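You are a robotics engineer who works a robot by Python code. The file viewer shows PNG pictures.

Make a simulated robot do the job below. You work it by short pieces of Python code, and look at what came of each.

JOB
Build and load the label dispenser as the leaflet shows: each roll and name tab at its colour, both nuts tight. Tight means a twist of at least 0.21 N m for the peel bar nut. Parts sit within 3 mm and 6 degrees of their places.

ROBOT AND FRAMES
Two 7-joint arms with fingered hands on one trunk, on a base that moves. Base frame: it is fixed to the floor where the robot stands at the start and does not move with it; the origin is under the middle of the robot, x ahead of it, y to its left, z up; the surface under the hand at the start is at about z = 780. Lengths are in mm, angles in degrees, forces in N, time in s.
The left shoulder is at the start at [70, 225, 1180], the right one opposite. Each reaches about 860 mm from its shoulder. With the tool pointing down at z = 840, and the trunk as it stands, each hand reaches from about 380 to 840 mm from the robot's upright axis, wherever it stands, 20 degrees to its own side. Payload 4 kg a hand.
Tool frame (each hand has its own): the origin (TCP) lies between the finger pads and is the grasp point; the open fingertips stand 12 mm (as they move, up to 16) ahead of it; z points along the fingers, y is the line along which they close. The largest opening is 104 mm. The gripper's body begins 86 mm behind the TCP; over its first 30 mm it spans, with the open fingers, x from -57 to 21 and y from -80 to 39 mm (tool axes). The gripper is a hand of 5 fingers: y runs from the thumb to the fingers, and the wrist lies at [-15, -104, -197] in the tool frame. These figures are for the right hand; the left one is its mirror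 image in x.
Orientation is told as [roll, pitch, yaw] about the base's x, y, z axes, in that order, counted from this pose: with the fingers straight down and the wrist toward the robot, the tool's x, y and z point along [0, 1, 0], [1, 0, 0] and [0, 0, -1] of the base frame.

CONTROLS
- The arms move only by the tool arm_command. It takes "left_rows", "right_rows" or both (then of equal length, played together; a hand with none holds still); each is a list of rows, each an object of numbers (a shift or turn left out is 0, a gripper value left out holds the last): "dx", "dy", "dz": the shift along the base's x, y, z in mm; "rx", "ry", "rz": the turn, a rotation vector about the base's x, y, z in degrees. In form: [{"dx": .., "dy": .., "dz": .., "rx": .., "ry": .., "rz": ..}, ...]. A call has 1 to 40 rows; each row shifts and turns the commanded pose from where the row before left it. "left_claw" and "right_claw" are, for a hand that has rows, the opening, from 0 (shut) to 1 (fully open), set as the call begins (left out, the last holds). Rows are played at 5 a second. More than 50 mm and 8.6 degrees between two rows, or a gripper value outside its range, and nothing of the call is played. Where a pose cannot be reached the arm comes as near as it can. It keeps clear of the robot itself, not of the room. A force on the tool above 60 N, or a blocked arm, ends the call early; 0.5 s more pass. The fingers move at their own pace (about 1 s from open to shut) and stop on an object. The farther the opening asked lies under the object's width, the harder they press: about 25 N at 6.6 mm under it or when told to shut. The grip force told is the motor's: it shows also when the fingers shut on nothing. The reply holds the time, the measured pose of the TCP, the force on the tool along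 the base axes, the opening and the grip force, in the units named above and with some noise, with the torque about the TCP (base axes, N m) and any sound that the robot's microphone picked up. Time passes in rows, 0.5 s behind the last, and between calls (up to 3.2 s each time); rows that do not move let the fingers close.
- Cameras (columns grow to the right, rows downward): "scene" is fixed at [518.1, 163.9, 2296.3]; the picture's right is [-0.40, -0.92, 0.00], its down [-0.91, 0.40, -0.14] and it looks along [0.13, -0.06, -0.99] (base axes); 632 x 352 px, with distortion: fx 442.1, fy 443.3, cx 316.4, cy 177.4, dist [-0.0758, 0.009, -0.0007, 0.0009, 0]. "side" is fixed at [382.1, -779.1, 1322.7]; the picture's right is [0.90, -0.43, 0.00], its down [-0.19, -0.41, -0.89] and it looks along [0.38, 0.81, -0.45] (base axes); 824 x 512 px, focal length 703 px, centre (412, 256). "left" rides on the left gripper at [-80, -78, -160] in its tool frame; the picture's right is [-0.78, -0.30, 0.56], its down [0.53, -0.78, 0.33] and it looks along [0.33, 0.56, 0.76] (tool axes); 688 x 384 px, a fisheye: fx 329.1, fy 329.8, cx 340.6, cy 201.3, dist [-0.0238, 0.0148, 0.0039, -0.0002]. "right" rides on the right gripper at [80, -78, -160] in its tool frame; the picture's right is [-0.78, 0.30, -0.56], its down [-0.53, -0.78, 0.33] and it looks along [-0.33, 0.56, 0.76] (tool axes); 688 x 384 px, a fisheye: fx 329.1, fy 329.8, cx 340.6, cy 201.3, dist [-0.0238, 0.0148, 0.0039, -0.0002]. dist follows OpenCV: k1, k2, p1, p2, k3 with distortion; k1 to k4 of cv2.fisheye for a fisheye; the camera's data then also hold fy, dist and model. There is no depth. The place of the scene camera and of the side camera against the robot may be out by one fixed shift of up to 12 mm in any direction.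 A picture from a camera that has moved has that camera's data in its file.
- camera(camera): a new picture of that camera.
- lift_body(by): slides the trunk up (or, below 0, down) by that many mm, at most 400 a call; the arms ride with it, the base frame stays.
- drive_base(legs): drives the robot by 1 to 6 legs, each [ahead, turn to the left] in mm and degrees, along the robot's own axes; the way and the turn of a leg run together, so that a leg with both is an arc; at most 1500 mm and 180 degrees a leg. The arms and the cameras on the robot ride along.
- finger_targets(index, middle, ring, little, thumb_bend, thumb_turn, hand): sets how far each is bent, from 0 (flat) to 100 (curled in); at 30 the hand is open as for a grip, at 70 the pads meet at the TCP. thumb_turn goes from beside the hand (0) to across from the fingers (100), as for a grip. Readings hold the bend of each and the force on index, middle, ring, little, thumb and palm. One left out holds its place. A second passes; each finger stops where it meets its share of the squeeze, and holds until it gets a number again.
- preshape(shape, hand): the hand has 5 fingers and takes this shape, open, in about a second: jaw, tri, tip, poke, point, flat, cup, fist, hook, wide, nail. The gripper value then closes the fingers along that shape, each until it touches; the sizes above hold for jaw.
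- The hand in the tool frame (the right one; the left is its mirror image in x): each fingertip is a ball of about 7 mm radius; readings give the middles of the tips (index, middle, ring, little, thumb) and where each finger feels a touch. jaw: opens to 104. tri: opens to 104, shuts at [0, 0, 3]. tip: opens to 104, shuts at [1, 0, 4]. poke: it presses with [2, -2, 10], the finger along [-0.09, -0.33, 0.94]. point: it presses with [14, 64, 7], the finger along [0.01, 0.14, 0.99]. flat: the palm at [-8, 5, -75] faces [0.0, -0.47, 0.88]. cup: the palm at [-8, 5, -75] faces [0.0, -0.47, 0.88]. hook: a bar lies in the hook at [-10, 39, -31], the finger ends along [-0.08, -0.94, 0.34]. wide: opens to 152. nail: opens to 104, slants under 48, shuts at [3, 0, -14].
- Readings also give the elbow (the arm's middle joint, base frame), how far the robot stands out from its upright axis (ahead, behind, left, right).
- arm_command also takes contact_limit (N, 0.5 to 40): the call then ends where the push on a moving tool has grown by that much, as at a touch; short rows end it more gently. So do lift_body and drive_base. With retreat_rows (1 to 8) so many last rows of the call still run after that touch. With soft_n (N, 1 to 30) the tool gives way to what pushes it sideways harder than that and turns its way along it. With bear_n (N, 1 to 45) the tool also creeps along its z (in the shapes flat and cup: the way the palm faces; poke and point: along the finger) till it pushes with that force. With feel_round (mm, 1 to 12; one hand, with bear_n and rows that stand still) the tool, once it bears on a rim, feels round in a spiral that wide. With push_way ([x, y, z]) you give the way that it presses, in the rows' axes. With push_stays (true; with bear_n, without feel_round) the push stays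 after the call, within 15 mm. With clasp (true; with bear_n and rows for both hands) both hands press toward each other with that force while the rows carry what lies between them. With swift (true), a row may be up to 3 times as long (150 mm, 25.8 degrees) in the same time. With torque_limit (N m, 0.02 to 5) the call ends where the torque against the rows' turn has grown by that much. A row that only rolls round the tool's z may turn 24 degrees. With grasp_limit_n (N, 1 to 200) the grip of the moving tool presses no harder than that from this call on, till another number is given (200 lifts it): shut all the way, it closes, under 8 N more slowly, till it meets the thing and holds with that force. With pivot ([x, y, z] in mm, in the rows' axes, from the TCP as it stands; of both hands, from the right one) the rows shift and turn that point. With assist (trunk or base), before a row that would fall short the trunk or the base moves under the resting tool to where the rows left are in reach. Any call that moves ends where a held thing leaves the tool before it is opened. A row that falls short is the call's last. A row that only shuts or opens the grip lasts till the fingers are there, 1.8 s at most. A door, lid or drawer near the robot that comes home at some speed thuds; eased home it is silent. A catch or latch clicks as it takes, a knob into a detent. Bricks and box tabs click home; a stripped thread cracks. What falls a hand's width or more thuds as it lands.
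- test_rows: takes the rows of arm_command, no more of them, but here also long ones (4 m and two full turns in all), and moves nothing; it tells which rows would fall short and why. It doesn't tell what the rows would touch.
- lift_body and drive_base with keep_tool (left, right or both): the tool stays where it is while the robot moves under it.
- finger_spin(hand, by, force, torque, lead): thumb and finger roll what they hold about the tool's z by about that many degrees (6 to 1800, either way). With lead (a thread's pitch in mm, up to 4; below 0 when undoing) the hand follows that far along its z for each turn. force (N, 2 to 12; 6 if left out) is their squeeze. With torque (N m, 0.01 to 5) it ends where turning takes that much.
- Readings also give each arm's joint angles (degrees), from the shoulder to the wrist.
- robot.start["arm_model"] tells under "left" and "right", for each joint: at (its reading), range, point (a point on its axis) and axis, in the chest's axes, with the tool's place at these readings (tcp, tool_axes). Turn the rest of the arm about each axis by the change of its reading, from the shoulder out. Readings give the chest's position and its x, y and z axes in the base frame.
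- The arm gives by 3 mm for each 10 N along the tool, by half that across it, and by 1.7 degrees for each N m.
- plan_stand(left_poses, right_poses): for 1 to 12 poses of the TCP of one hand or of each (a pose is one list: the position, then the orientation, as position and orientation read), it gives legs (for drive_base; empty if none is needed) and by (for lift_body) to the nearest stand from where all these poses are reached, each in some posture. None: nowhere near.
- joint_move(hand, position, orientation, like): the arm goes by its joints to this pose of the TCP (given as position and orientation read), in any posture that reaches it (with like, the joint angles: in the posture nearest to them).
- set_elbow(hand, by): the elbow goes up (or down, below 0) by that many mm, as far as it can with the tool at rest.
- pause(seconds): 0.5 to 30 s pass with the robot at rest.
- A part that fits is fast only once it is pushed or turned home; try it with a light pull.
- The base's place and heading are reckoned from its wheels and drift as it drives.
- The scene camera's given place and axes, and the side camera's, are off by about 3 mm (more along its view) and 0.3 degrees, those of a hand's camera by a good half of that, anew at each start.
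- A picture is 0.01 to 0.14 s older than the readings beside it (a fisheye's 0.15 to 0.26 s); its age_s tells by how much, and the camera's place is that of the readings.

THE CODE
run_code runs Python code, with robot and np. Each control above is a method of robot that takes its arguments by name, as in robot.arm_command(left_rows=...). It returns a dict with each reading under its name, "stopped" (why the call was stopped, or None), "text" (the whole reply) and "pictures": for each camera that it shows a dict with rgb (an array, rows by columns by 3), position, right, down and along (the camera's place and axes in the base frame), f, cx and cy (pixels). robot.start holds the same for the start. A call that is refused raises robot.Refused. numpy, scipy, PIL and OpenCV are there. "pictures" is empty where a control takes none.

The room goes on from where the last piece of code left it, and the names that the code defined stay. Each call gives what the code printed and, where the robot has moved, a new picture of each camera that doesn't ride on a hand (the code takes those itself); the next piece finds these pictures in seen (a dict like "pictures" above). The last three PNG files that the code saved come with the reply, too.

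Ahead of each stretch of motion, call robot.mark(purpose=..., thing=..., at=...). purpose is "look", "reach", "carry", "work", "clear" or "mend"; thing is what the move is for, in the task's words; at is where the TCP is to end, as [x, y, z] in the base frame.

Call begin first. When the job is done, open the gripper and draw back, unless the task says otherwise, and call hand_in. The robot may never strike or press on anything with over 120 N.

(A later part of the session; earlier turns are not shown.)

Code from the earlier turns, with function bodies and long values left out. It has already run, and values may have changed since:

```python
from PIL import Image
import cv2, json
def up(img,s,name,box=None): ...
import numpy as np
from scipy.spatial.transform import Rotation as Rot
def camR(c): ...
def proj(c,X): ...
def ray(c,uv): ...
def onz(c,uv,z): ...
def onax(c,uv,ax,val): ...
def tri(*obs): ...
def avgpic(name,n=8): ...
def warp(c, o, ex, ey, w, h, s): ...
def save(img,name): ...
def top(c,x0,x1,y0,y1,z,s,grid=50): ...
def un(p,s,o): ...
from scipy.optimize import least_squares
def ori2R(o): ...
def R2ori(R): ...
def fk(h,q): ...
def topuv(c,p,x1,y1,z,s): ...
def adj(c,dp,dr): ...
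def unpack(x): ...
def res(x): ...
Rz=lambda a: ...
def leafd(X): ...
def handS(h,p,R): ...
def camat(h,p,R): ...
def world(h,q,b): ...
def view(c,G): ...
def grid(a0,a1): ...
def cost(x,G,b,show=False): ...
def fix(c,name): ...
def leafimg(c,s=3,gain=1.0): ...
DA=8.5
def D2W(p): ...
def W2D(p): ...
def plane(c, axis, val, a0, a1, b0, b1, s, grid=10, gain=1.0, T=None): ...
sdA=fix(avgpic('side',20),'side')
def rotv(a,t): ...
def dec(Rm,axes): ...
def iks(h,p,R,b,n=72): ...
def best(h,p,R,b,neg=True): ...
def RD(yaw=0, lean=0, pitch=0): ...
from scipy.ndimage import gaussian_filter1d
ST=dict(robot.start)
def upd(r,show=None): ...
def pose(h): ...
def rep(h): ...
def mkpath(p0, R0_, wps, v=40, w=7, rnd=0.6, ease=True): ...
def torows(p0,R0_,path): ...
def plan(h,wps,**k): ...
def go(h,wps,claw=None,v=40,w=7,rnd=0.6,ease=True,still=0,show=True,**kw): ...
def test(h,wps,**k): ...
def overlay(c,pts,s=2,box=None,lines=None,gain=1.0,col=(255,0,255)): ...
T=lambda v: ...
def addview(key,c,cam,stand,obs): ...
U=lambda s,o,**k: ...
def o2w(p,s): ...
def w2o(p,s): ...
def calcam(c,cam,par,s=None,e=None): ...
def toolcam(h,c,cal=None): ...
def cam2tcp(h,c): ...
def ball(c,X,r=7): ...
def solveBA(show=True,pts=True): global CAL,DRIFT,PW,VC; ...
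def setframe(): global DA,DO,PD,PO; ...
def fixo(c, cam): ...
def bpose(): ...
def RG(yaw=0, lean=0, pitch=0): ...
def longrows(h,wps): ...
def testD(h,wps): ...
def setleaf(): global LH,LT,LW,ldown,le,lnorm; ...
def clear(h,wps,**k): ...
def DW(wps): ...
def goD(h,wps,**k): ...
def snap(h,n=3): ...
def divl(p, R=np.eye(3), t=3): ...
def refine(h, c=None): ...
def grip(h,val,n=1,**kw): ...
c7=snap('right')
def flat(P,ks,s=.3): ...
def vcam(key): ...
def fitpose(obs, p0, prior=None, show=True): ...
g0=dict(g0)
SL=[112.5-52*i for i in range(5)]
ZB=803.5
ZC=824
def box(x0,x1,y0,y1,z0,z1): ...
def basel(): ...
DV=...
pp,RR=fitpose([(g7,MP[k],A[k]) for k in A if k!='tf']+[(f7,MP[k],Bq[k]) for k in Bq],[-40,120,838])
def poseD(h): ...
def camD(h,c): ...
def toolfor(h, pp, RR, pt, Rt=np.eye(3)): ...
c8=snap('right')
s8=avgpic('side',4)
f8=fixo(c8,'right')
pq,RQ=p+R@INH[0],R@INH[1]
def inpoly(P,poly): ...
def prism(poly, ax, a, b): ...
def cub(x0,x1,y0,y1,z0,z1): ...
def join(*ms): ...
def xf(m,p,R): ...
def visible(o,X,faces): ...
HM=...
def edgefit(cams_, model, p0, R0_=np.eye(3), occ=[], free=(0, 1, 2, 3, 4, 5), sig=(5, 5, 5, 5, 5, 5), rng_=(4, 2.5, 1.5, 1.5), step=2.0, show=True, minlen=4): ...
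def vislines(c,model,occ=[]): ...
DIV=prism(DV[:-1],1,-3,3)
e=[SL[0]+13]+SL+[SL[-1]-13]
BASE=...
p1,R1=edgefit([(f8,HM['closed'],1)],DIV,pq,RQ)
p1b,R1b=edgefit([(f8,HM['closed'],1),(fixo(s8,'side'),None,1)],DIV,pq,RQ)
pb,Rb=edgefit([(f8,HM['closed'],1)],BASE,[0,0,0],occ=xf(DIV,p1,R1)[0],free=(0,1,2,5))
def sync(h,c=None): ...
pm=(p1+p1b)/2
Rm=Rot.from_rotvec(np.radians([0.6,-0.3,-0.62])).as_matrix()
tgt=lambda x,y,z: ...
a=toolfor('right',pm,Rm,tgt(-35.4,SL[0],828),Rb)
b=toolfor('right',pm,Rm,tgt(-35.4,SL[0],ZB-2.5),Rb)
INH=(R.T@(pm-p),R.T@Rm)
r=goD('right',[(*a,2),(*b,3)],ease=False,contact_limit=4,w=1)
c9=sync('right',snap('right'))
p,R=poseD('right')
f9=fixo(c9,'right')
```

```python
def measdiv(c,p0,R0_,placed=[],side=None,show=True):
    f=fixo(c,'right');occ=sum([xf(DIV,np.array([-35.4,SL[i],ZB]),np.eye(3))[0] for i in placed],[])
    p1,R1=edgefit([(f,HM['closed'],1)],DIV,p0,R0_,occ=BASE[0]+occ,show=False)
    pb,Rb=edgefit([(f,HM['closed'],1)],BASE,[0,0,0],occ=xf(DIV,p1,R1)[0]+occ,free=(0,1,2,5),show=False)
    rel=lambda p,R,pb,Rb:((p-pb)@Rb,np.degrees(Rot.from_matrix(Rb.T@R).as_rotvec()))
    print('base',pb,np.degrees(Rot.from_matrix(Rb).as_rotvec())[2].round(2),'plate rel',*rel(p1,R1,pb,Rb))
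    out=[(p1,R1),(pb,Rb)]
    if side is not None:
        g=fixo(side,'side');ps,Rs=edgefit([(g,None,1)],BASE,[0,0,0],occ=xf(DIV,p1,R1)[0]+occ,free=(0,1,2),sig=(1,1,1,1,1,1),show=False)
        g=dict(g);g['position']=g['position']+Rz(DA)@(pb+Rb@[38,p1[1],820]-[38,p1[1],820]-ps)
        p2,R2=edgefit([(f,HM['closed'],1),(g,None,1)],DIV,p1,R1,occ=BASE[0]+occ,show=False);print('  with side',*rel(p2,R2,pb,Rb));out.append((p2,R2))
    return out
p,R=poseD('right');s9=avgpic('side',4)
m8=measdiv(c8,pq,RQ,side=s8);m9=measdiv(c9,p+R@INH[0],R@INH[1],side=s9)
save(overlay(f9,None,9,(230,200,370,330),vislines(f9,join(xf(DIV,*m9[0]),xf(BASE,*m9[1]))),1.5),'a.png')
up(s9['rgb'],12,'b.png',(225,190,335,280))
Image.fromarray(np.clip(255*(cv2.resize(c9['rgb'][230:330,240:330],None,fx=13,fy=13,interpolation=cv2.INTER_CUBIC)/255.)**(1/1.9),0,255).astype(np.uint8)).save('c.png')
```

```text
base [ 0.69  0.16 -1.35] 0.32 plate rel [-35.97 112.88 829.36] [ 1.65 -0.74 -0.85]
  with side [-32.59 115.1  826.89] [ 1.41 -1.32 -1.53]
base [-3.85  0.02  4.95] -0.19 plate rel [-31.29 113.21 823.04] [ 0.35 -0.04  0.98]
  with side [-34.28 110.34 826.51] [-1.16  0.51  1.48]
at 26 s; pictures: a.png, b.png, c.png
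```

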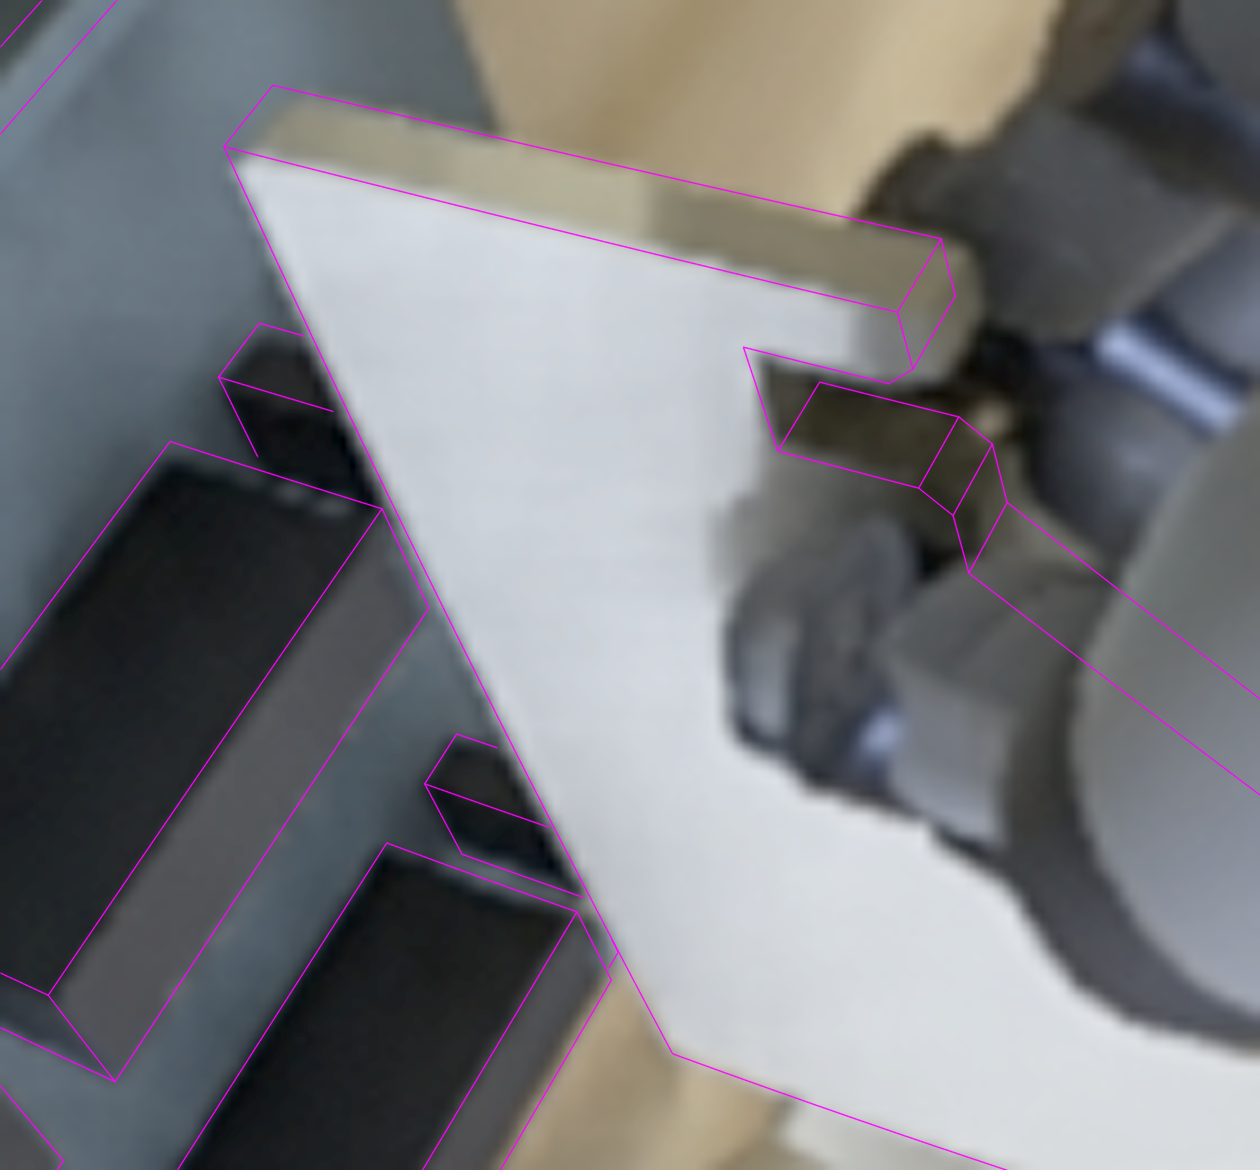

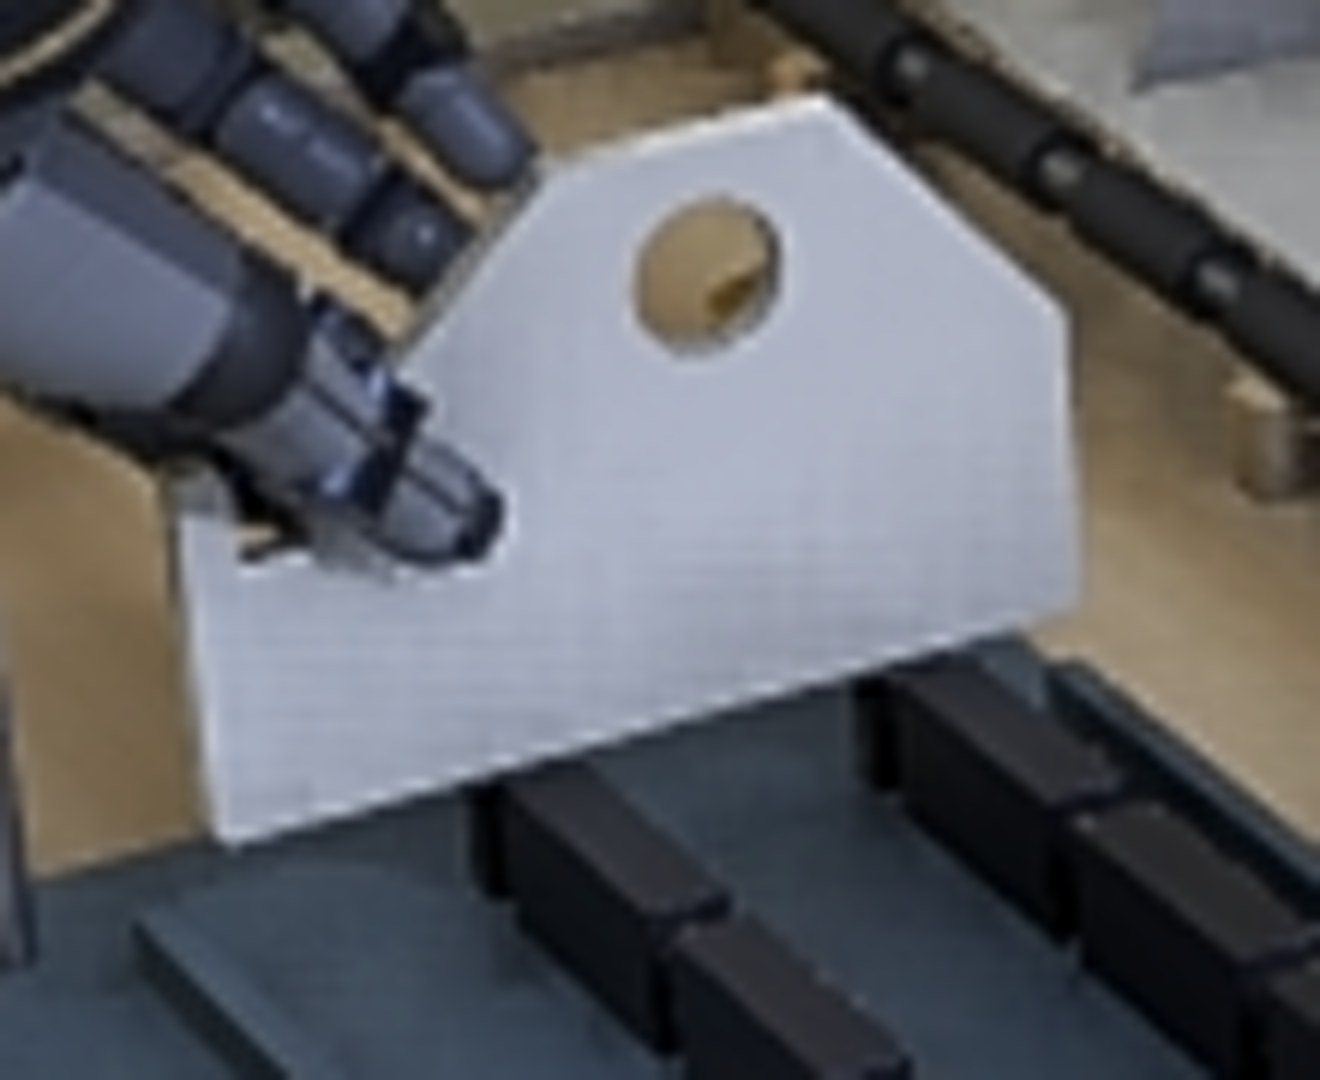

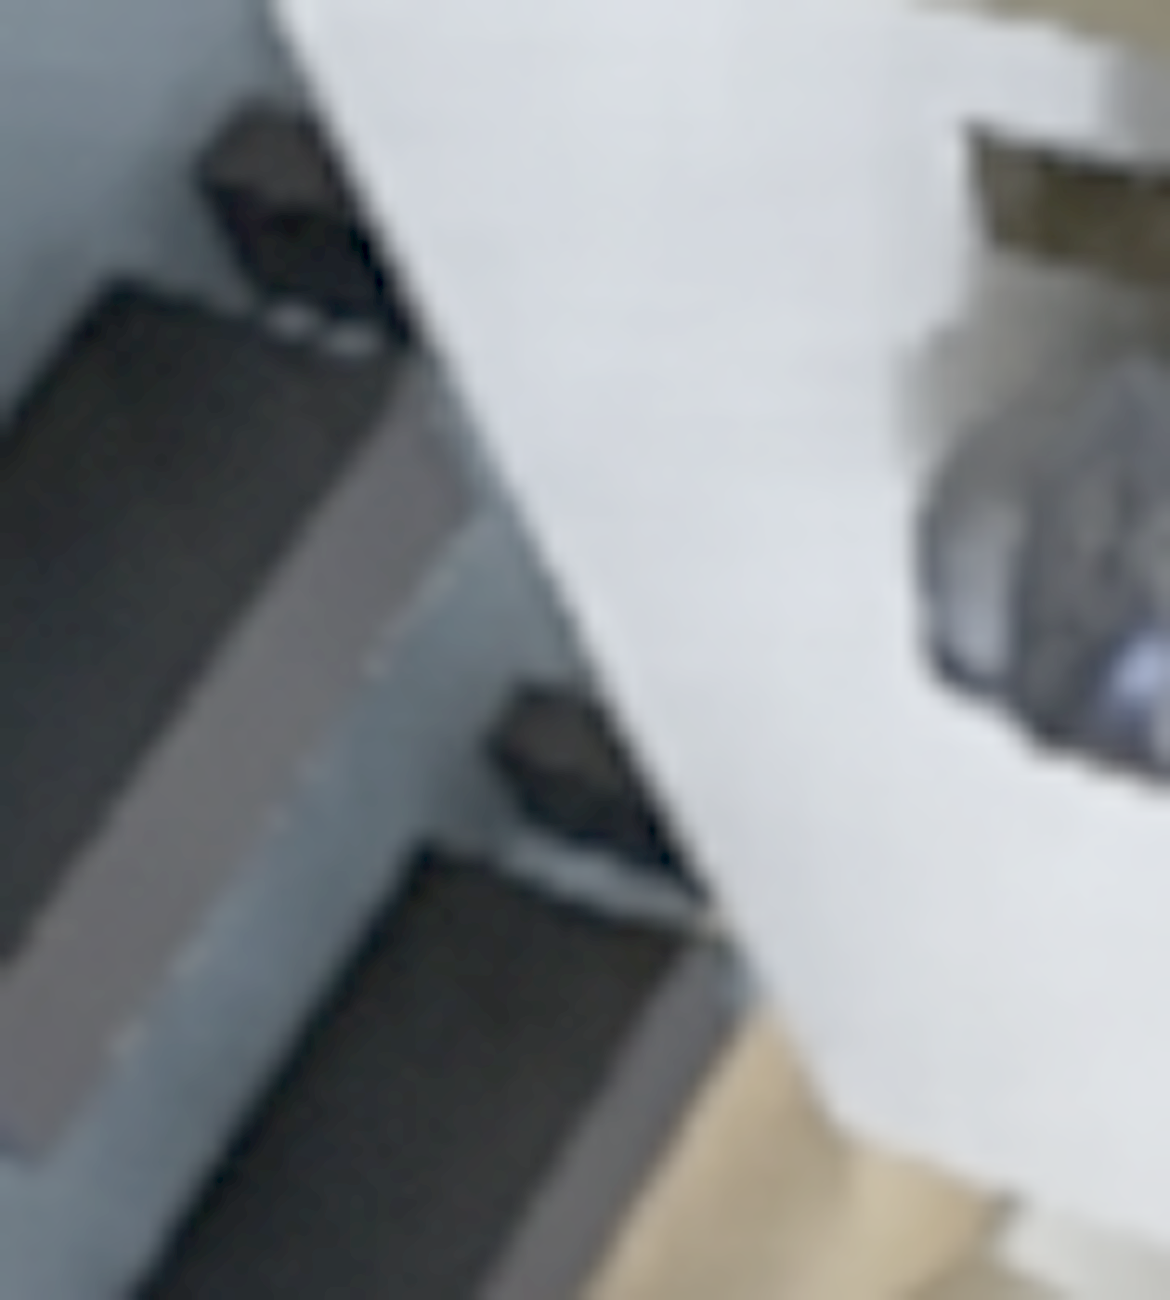

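```python
c10=sync('right',snap('right'));s10=avgpic('side',4);p,R=poseD('right');print(p,R2ori(R),np.abs(c10['rgb'].astype(int)-c9['rgb']).mean(),c10['age_s'])
f10=fixo(c10,'right')
save(overlay(f10,None,9,(230,200,370,330),vislines(f10,join(xf(DIV,p+R@INH[0],R@INH[1]),BASE)),1.5),'a.png')
m10=measdiv(c10,p+R@INH[0],R@INH[1],side=s10)
save(overlay(f10,None,9,(230,200,370,330),vislines(f10,join(xf(DIV,*m10[0]),xf(BASE,*m10[1]))),1.5),'b.png')
```

```text
[ -6.76 113.64 871.25] [-41.03   4.72  99.86] 3.2007921006944446 0.207
base [-3.87  0.01  4.98] -0.19 plate rel [-31.25 113.24 823.02] [ 0.36 -0.03  0.98]
  with side [-34.3  110.33 826.52] [-1.17  0.52  1.48]
at 26 s; pictures: a.png, b.png
```

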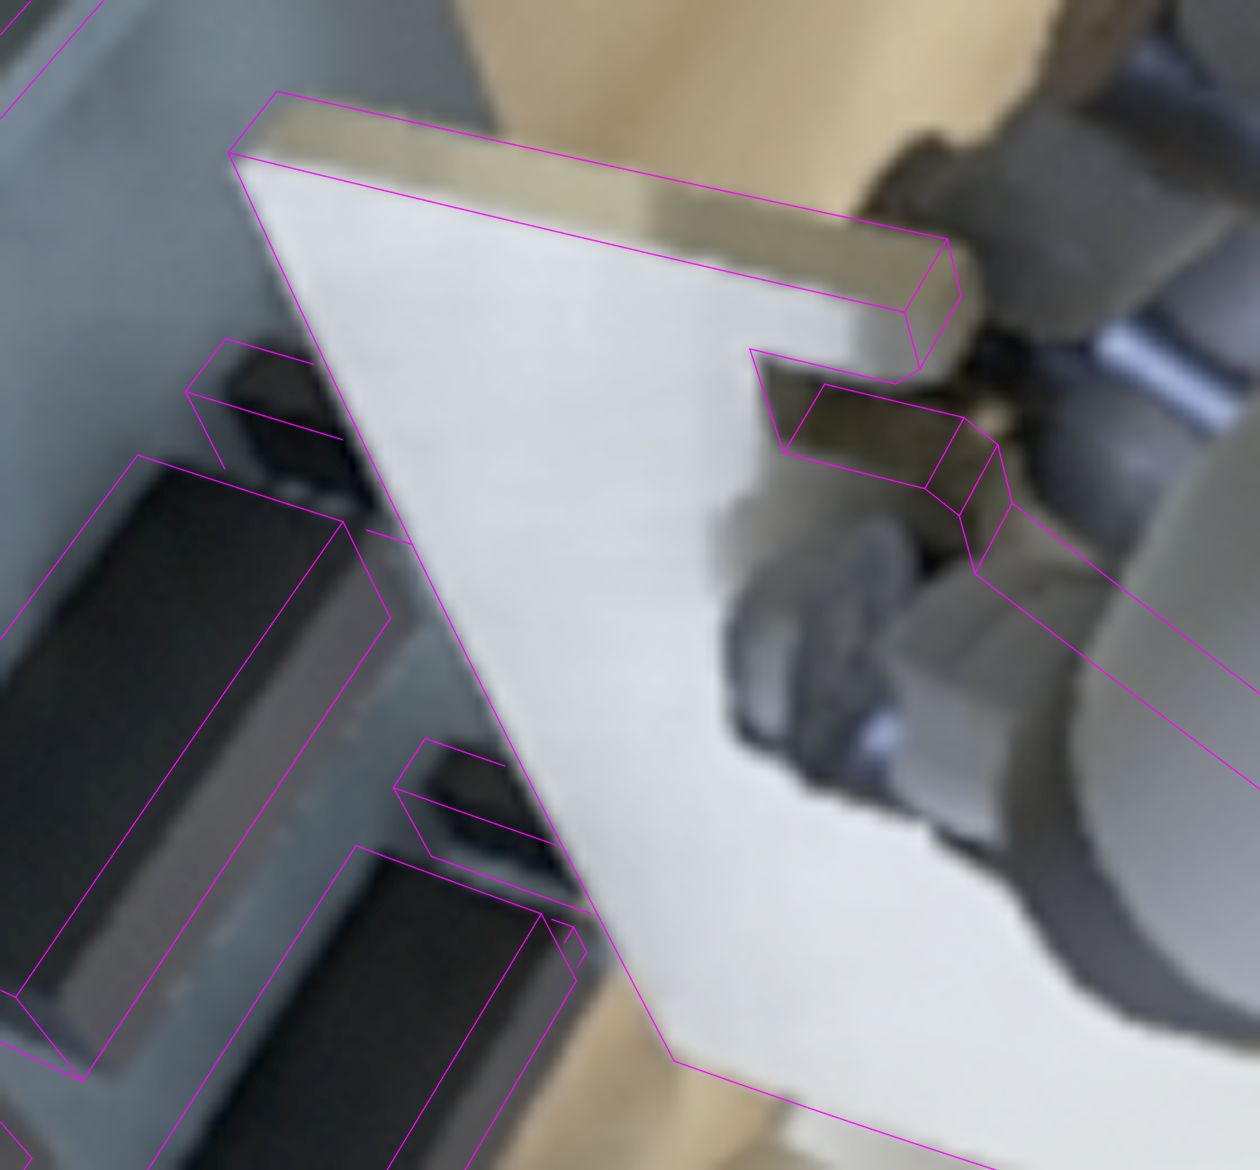

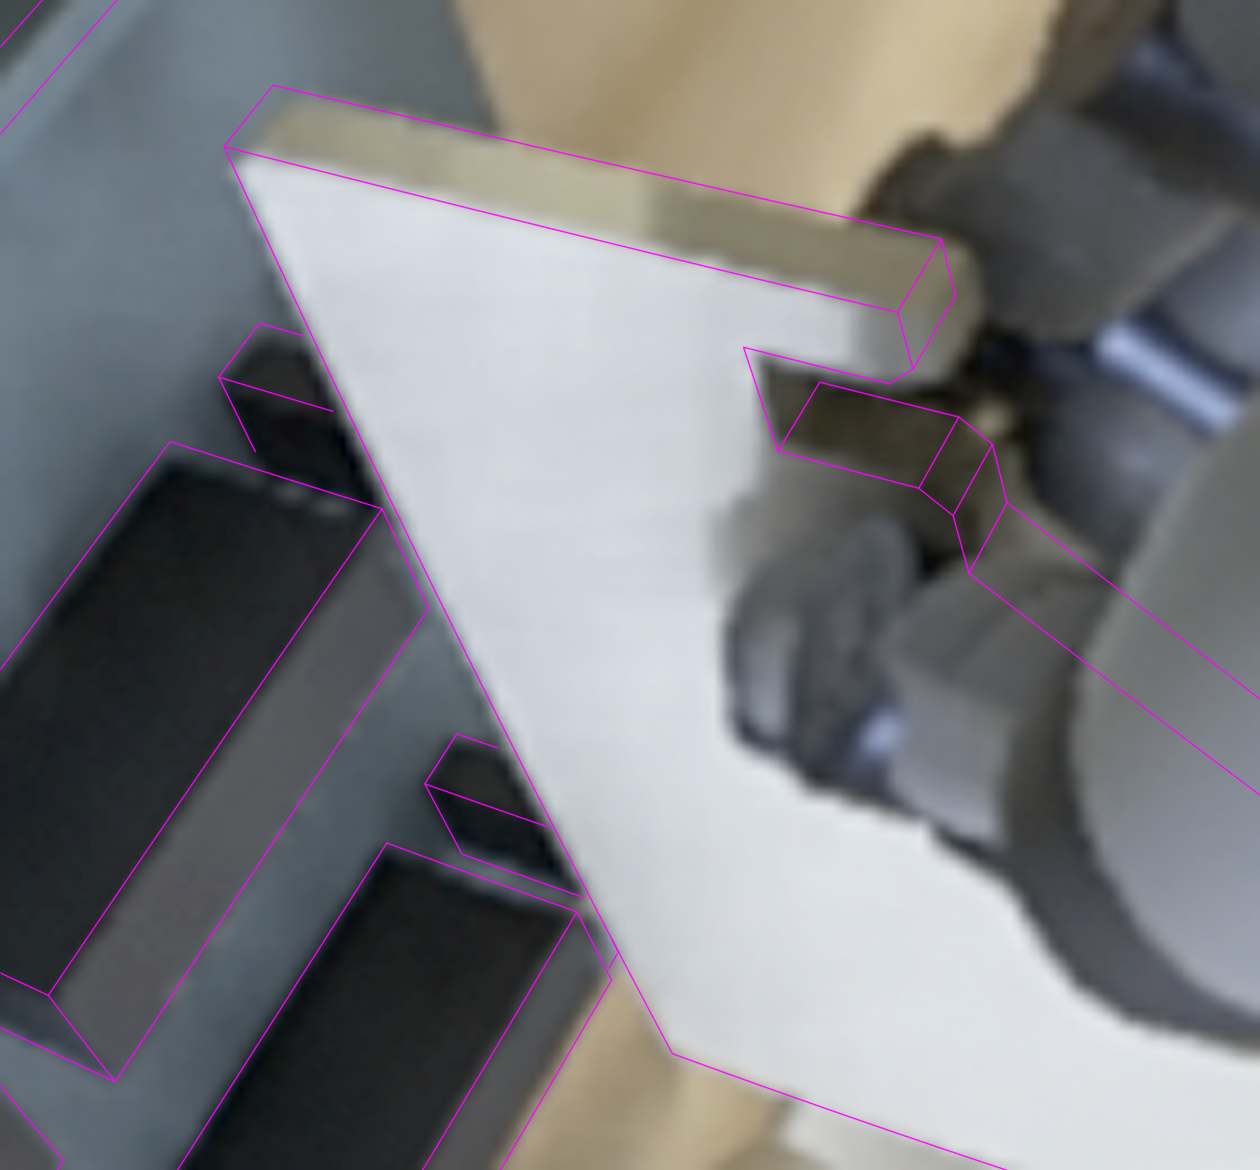

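```python
r=upd(robot.pause(seconds=0.5),'right');print(ST['right_mean force'],ST['right_touch'])
c10=sync('right',snap('right'));s10=avgpic('side',4);p,R=poseD('right');print(p,R2ori(R),c10['age_s'])
f10=fixo(c10,'right')
m10=measdiv(c10,p+R@INH[0],R@INH[1],side=s10)
save(overlay(f10,None,9,(230,200,370,330),vislines(f10,join(xf(DIV,*m10[0]),xf(BASE,*m10[1]))),1.5),'b.png')
```

```text
t 26.6 right D [ -4.76 114.16 870.7 ] ori [-41.1    4.8   99.84] F [-1.25 -0.21  0.7 ] M [ 0.01  0.04 -0.03] w 0.0 gf 24.9 ff [16.8, 4.1, 3.8, 0.3, 25.2, 0.0] 
   q [35.5, 57.8, -100.1, 121.4, -27.4, -53.7, 35.7] elb [658.2, -134.6, 1192.4] stopped None
[-0.16, -0.28, 0.82] [[5.5, 3.7, 5.3], [-10.0, 0.5, 3.3], [-27.5, -1.1, 0.0], None, [-0.9, -3.1, 3.4]]
[ -7.24 113.01 870.66] [-41.02   4.74  99.75] 0.218
base [0.87 0.2  0.8 ] 0.02 plate rel [-36.09 112.47 826.62] [0.17 0.03 0.72]
  with side [-33.17 114.3  824.69] [-0.27 -0.47  0.14]
at 27 s; pictures: scene, side, b.png
```

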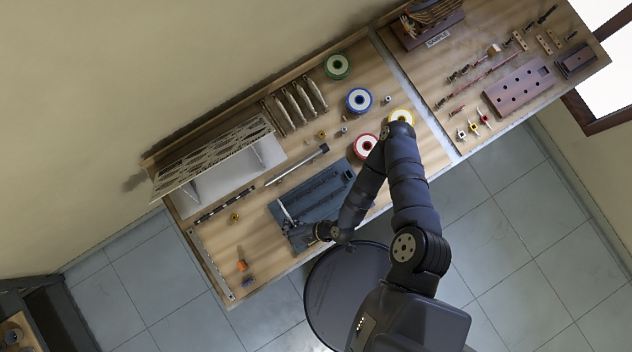

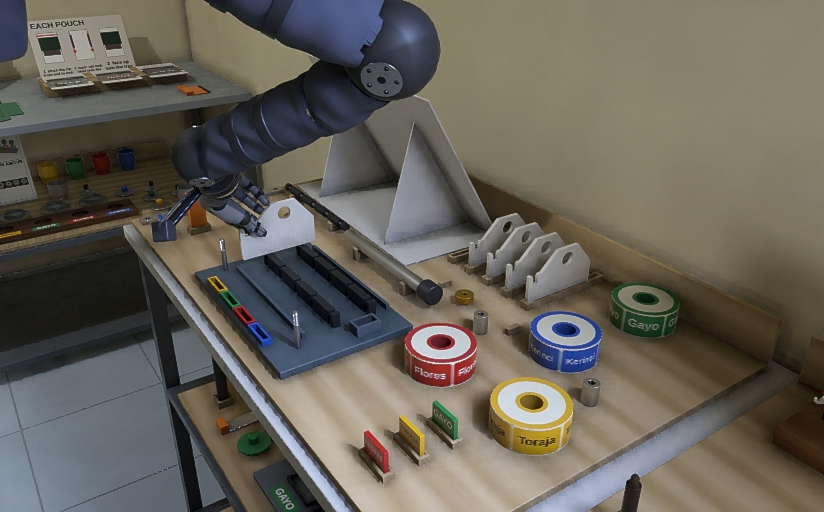

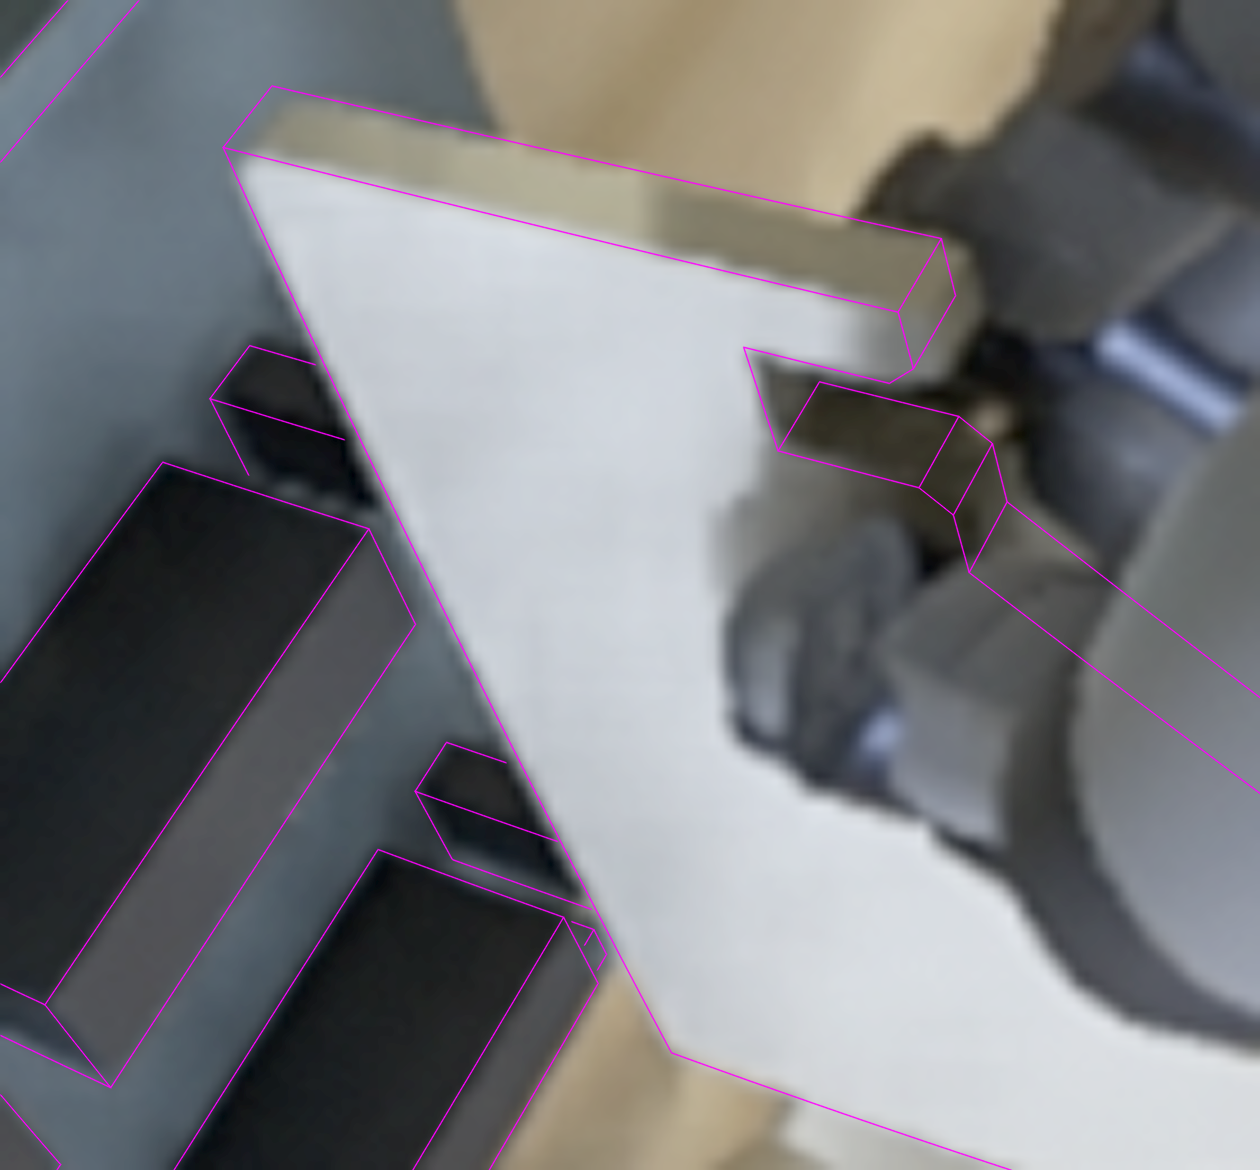

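```python
DV=np.array([(0,0),(0,51),(5,51),(7,49),(7,38.5),(17,38.5),(17,49),(19,51),(25,51),(54,80),(93,80),(124,44),(124,0),(0,0)],float)
DIV=prism(DV[:-1],1,-2.5,2.5)
for c,s in [(c8,s8),(c10,s10)]:
    p,R=camD('right',c);m=measdiv(c,p+R@INH[0],R@INH[1],side=s)
    for q,Q in (m[0],m[2]): print('   TCP in plate frame',(p+R@[2,0.3,4.3]-q)@Q)
m10=m;pb,Rb=m[1]
p1,R1=edgefit([(f10,HM['closed'],1)],DIV,[m[0][0][0]+2,m[0][0][1]+1.5,824+pb[2]],m[0][1],free=(0,1,3,4,5));print((p1-pb)@Rb,(p+R@[2,0.3,4.3]-p1)@R1)
save(overlay(f10,None,7,(230,200,410,345),vislines(f10,join(xf(DIV,p1,R1),xf(BASE,*m10[1]))),1.5),'b.png')
g=fixo(s10,'side');save(overlay(g,None,12,(225,190,335,280),vislines(g,join(xf(DIV,p1-pb,R1),BASE)),1.3),'a.png')
```

```text
base [ 0.69  0.16 -1.35] 0.32 plate rel [-37.31 111.87 829.88] [ 1.91 -0.64 -0.72]
  with side [-32.52 114.77 826.58] [ 1.33 -1.57 -1.66]
   TCP in plate frame [30.87  1.43 38.42]
   TCP in plate frame [26.87 -1.4  41.42]
base [0.87 0.2  0.8 ] 0.03 plate rel [-37.17 111.59 826.93] [0.45 0.03 0.8 ]
  with side [-33.13 113.91 824.42] [-0.35 -0.71  0.04]
   TCP in plate frame [30.42  1.25 38.38]
   TCP in plate frame [26.88 -1.22 40.55]
fit [-33.39 114.22 824.8 ] rot [ 1.16 -0.68  0.25] d [ 0.97  0.95  0.    0.72 -0.7  -0.58] n [176] mad 0.20
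[-34.21 114.03 824.  ] [27.94 -0.34 40.99]
at 27 s; pictures: b.png, a.png
```

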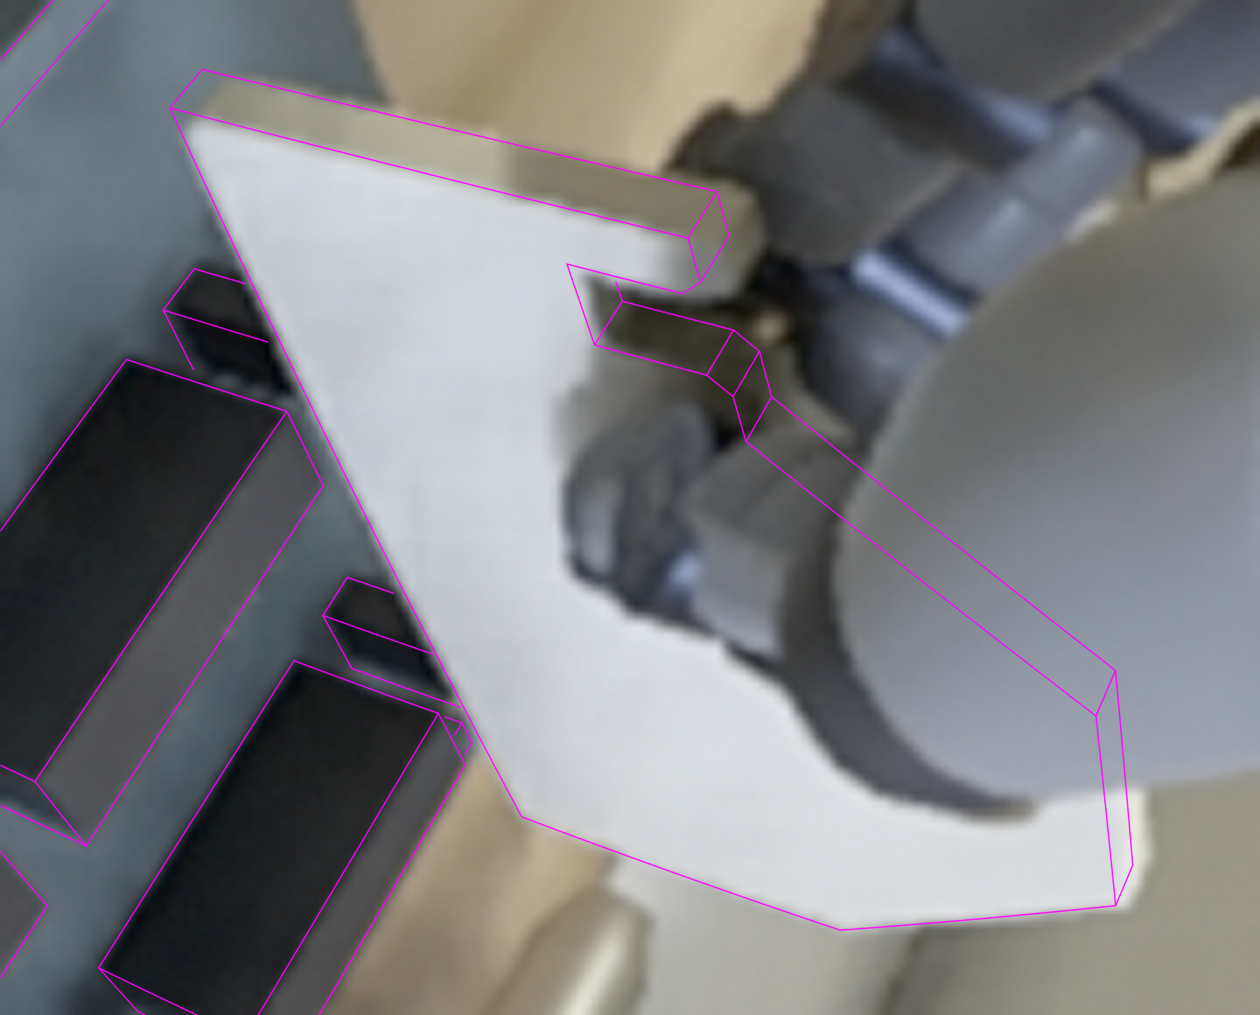

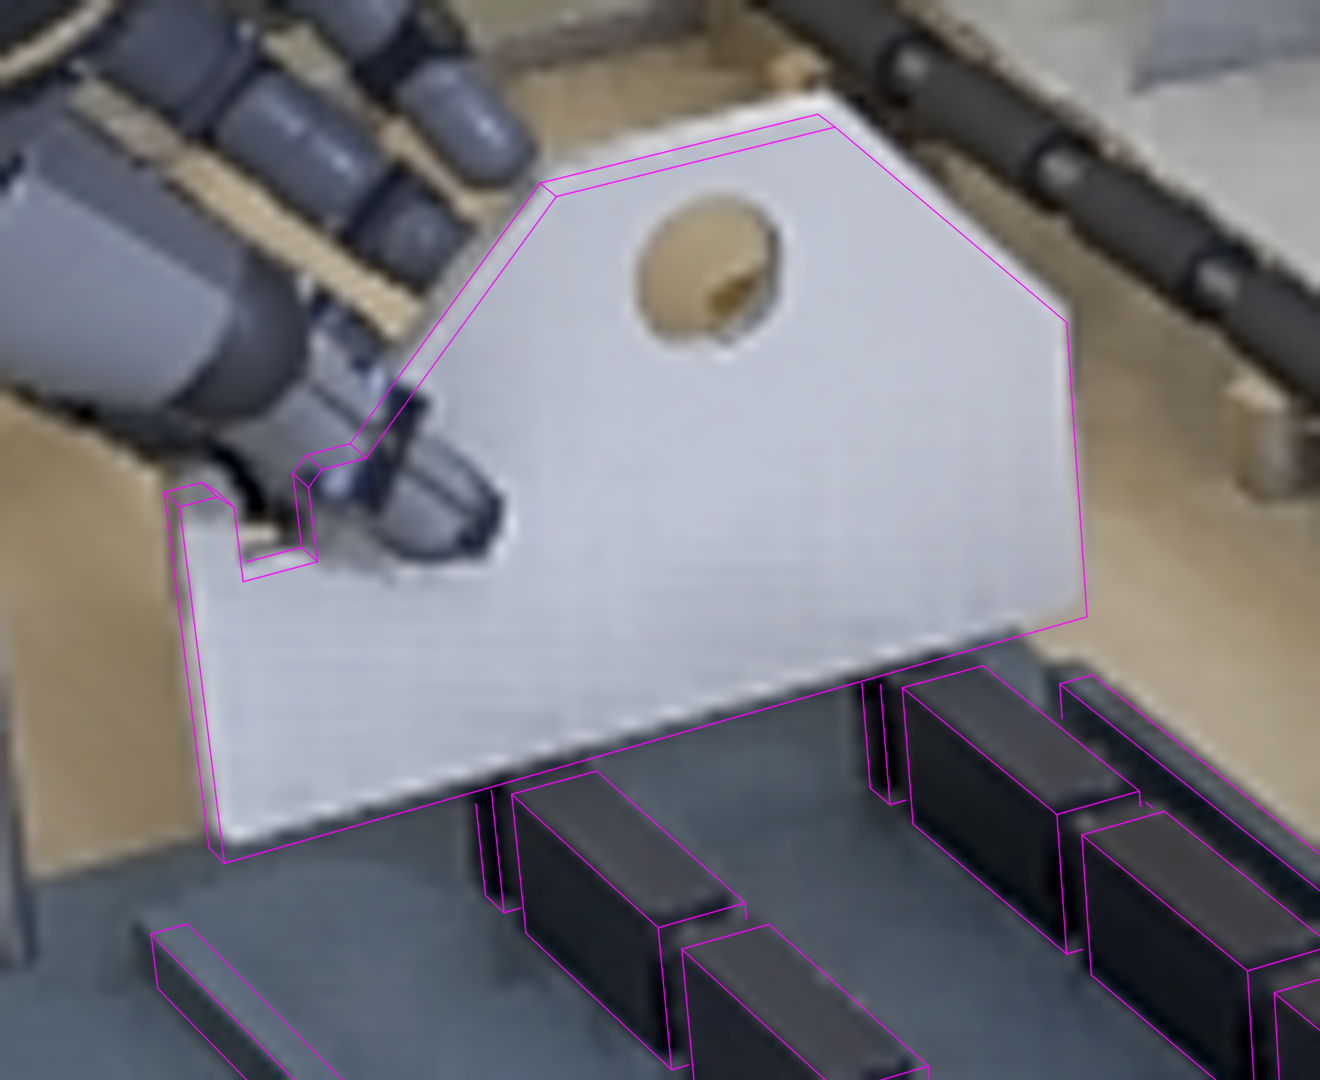

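```python
def zoom(c,box,s,name=None,gain=1.0,grid=0):
    img=overlay(c,None,s,box,None,gain)
    if grid:
        for u in range(int(np.ceil(box[0]/grid))*grid,box[2],grid):
            for v in range(int(np.ceil(box[1]/grid))*grid,box[3],grid):
                q=(int(round((u-box[0]+.5)*s-.5)),int(round((v-box[1]+.5)*s-.5)));cv2.circle(img,q,1,(255,0,0),-1)
                if v<box[1]+grid: cv2.putText(img,str(u),(q[0]+2,q[1]+12),0,.4,(255,0,0),1)
                if u<box[0]+grid: cv2.putText(img,str(v),(q[0]+2,q[1]-3),0,.4,(255,0,0),1)
    if name: save(img,name)
    return img
zoom(c10,(245,205,345,260),14,'a.png',1.0,10)
Z_=proj(f10,D2W(np.array([(0,-2.5,0),(0,2.5,0),(0,-2.5,51),(0,2.5,51),(7,-2.5,38.5),(124,-2.5,0),(124,-2.5,44),(93,-2.5,80)])@R1.T+p1));print(Z_)
zoom(c10,(285,290,405,345),12,'b.png',1.0,10)
```

```text
[[253.77 214.94]
 [258.36 209.42]
 [327.79 233.51]
 [331.95 226.86]
 [310.49 237.22]
 [304.02 316.19]
 [349.52 332.38]
 [388.89 328.87]]
at 27 s; pictures: a.png, b.png
```

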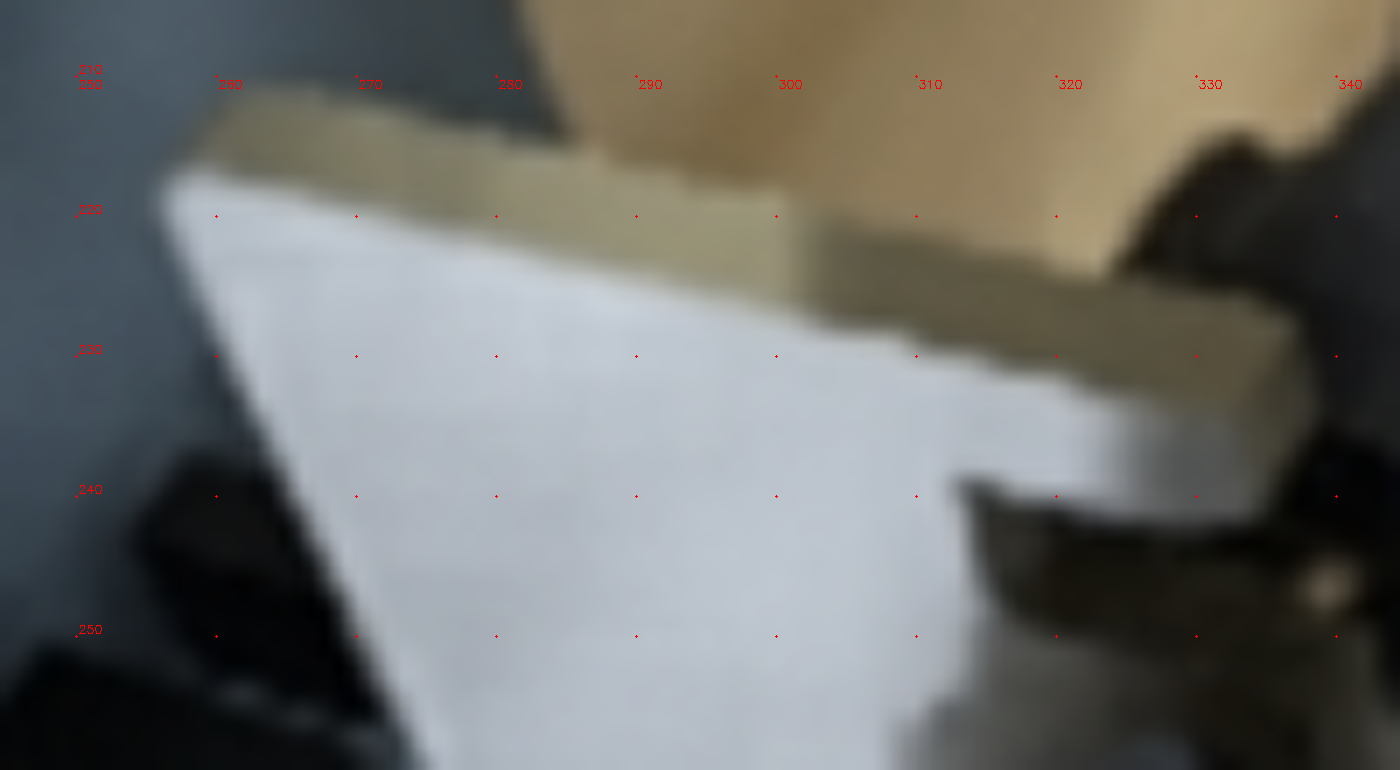

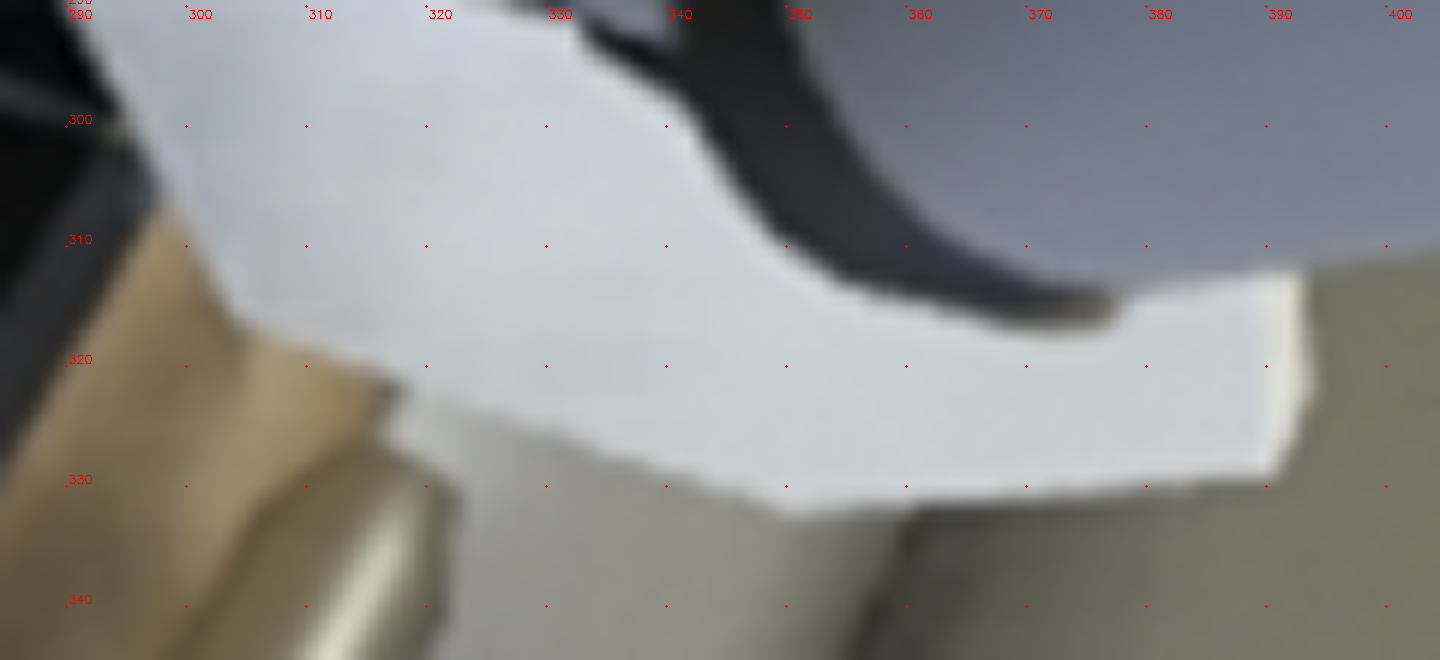

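```python
DV=np.array([(1.5,0),(0,1.5),(0,54),(5,54),(7,52),(7,40),(17,40),(17,52),(19,54),(26,54),(54,82),(93,82),(124,45),(124,1.5),(122.5,0),(1.5,0)],float);HZ=62
DIV=prism(DV[:-1],1,-2.5,2.5)
p,R=camD('right',c10);m=measdiv(c10,p1,R1,side=s10)
for q,Q in (m[0],m[2]): print('   TCP in plate frame',(p+R@[2,0.3,4.3]-q)@Q)
def rel(h,steps,**kw):
    # rows given in the D frame: (dx,dy,dz[,rx,ry,rz])
    rows=[]
    for s in steps:
        s=list(s)+[0]*(6-len(s));rows.append(dict(zip(['dx','dy','dz','rx','ry','rz'],[float(a) for a in (*(Rz(DA)@s[:3]),*(Rz(DA)@s[3:]))])))
    show=kw.pop('show',True);claw=kw.pop('claw',None)
    if claw is not None: kw[h+'_claw']=claw
    r=upd(robot.arm_command(**{h+'_rows':rows},**kw),h if show else None);return r
r=rel('right',[(-1.2,-1.6,0.3),(0,0,-1),(0,0,-1.5),(0,0,-2)]+[(0,0,-3)]*7,contact_limit=4)
r=upd(robot.pause(seconds=0.5),'right');print(ST['right_mean force'])
c11=sync('right',snap('right'));s11=avgpic('side',4);p2,R2=poseD('right');print(p2)
INH=(R.T@(m[0][0]-p),R.T@m[0][1]);m11=measdiv(c11,p2+R2@INH[0],R2@INH[1],side=s11)
zoom(c11,(200,180,410,350),6,'a.png',1.5);zoom(s11,(215,190,335,290),10,'b.png',1.3)
```

```text
base [0.87 0.2  0.8 ] 0.03 plate rel [-33.44 114.55 823.3 ] [ 0.98 -0.72  0.19]
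  with side [-32.9  114.64 823.47] [ 0.64 -0.65  0.13]
   TCP in plate frame [27.21 -0.96 41.69]
   TCP in plate frame [26.61 -1.27 41.55]
t 28.0 right D [ -5.31 111.91 869.8 ] ori [-41.1    4.7   99.84] F [-0.72 -0.09 -0.6 ] M [0.   0.03 0.02] w 0.0 gf 24.9 ff [16.8, 3.7, 3.7, 0.3, 24.5, 0.1] 
   q [35.1, 58.0, -100.0, 121.4, -27.7, -53.5, 35.8] elb [655.7, -135.3, 1188.9] stopped stopped in row 5 (right hand): the force on the tool changed by as much as was asked; the commanded pose now lies on the row's line, as far along as the tool got
t 28.5 right D [ -5.   111.97 870.2 ] ori [-41.1    4.7   99.84] F [-0.36 -0.35 -0.8 ] M [ 0.    0.02 -0.04] w 0.0 gf 24.8 ff [16.7, 3.8, 3.9, 0.2, 24.4, 0.1] 
   q [35.1, 58.0, -100.0, 121.5, -27.7, -53.5, 35.8] elb [655.7, -135.3, 1188.9] stopped None
[0.02, -0.19, -0.57]
[ -8.51 111.48 870.26]
base [-0.09 -0.15  0.38] 0.12 plate rel [-33.45 113.64 822.99] [ 1.12 -0.76 -0.05]
  with side [-32.75 113.98 822.77] [ 0.94 -0.8  -0.17]
at 29 s; pictures: scene, side, a.png, b.png
```

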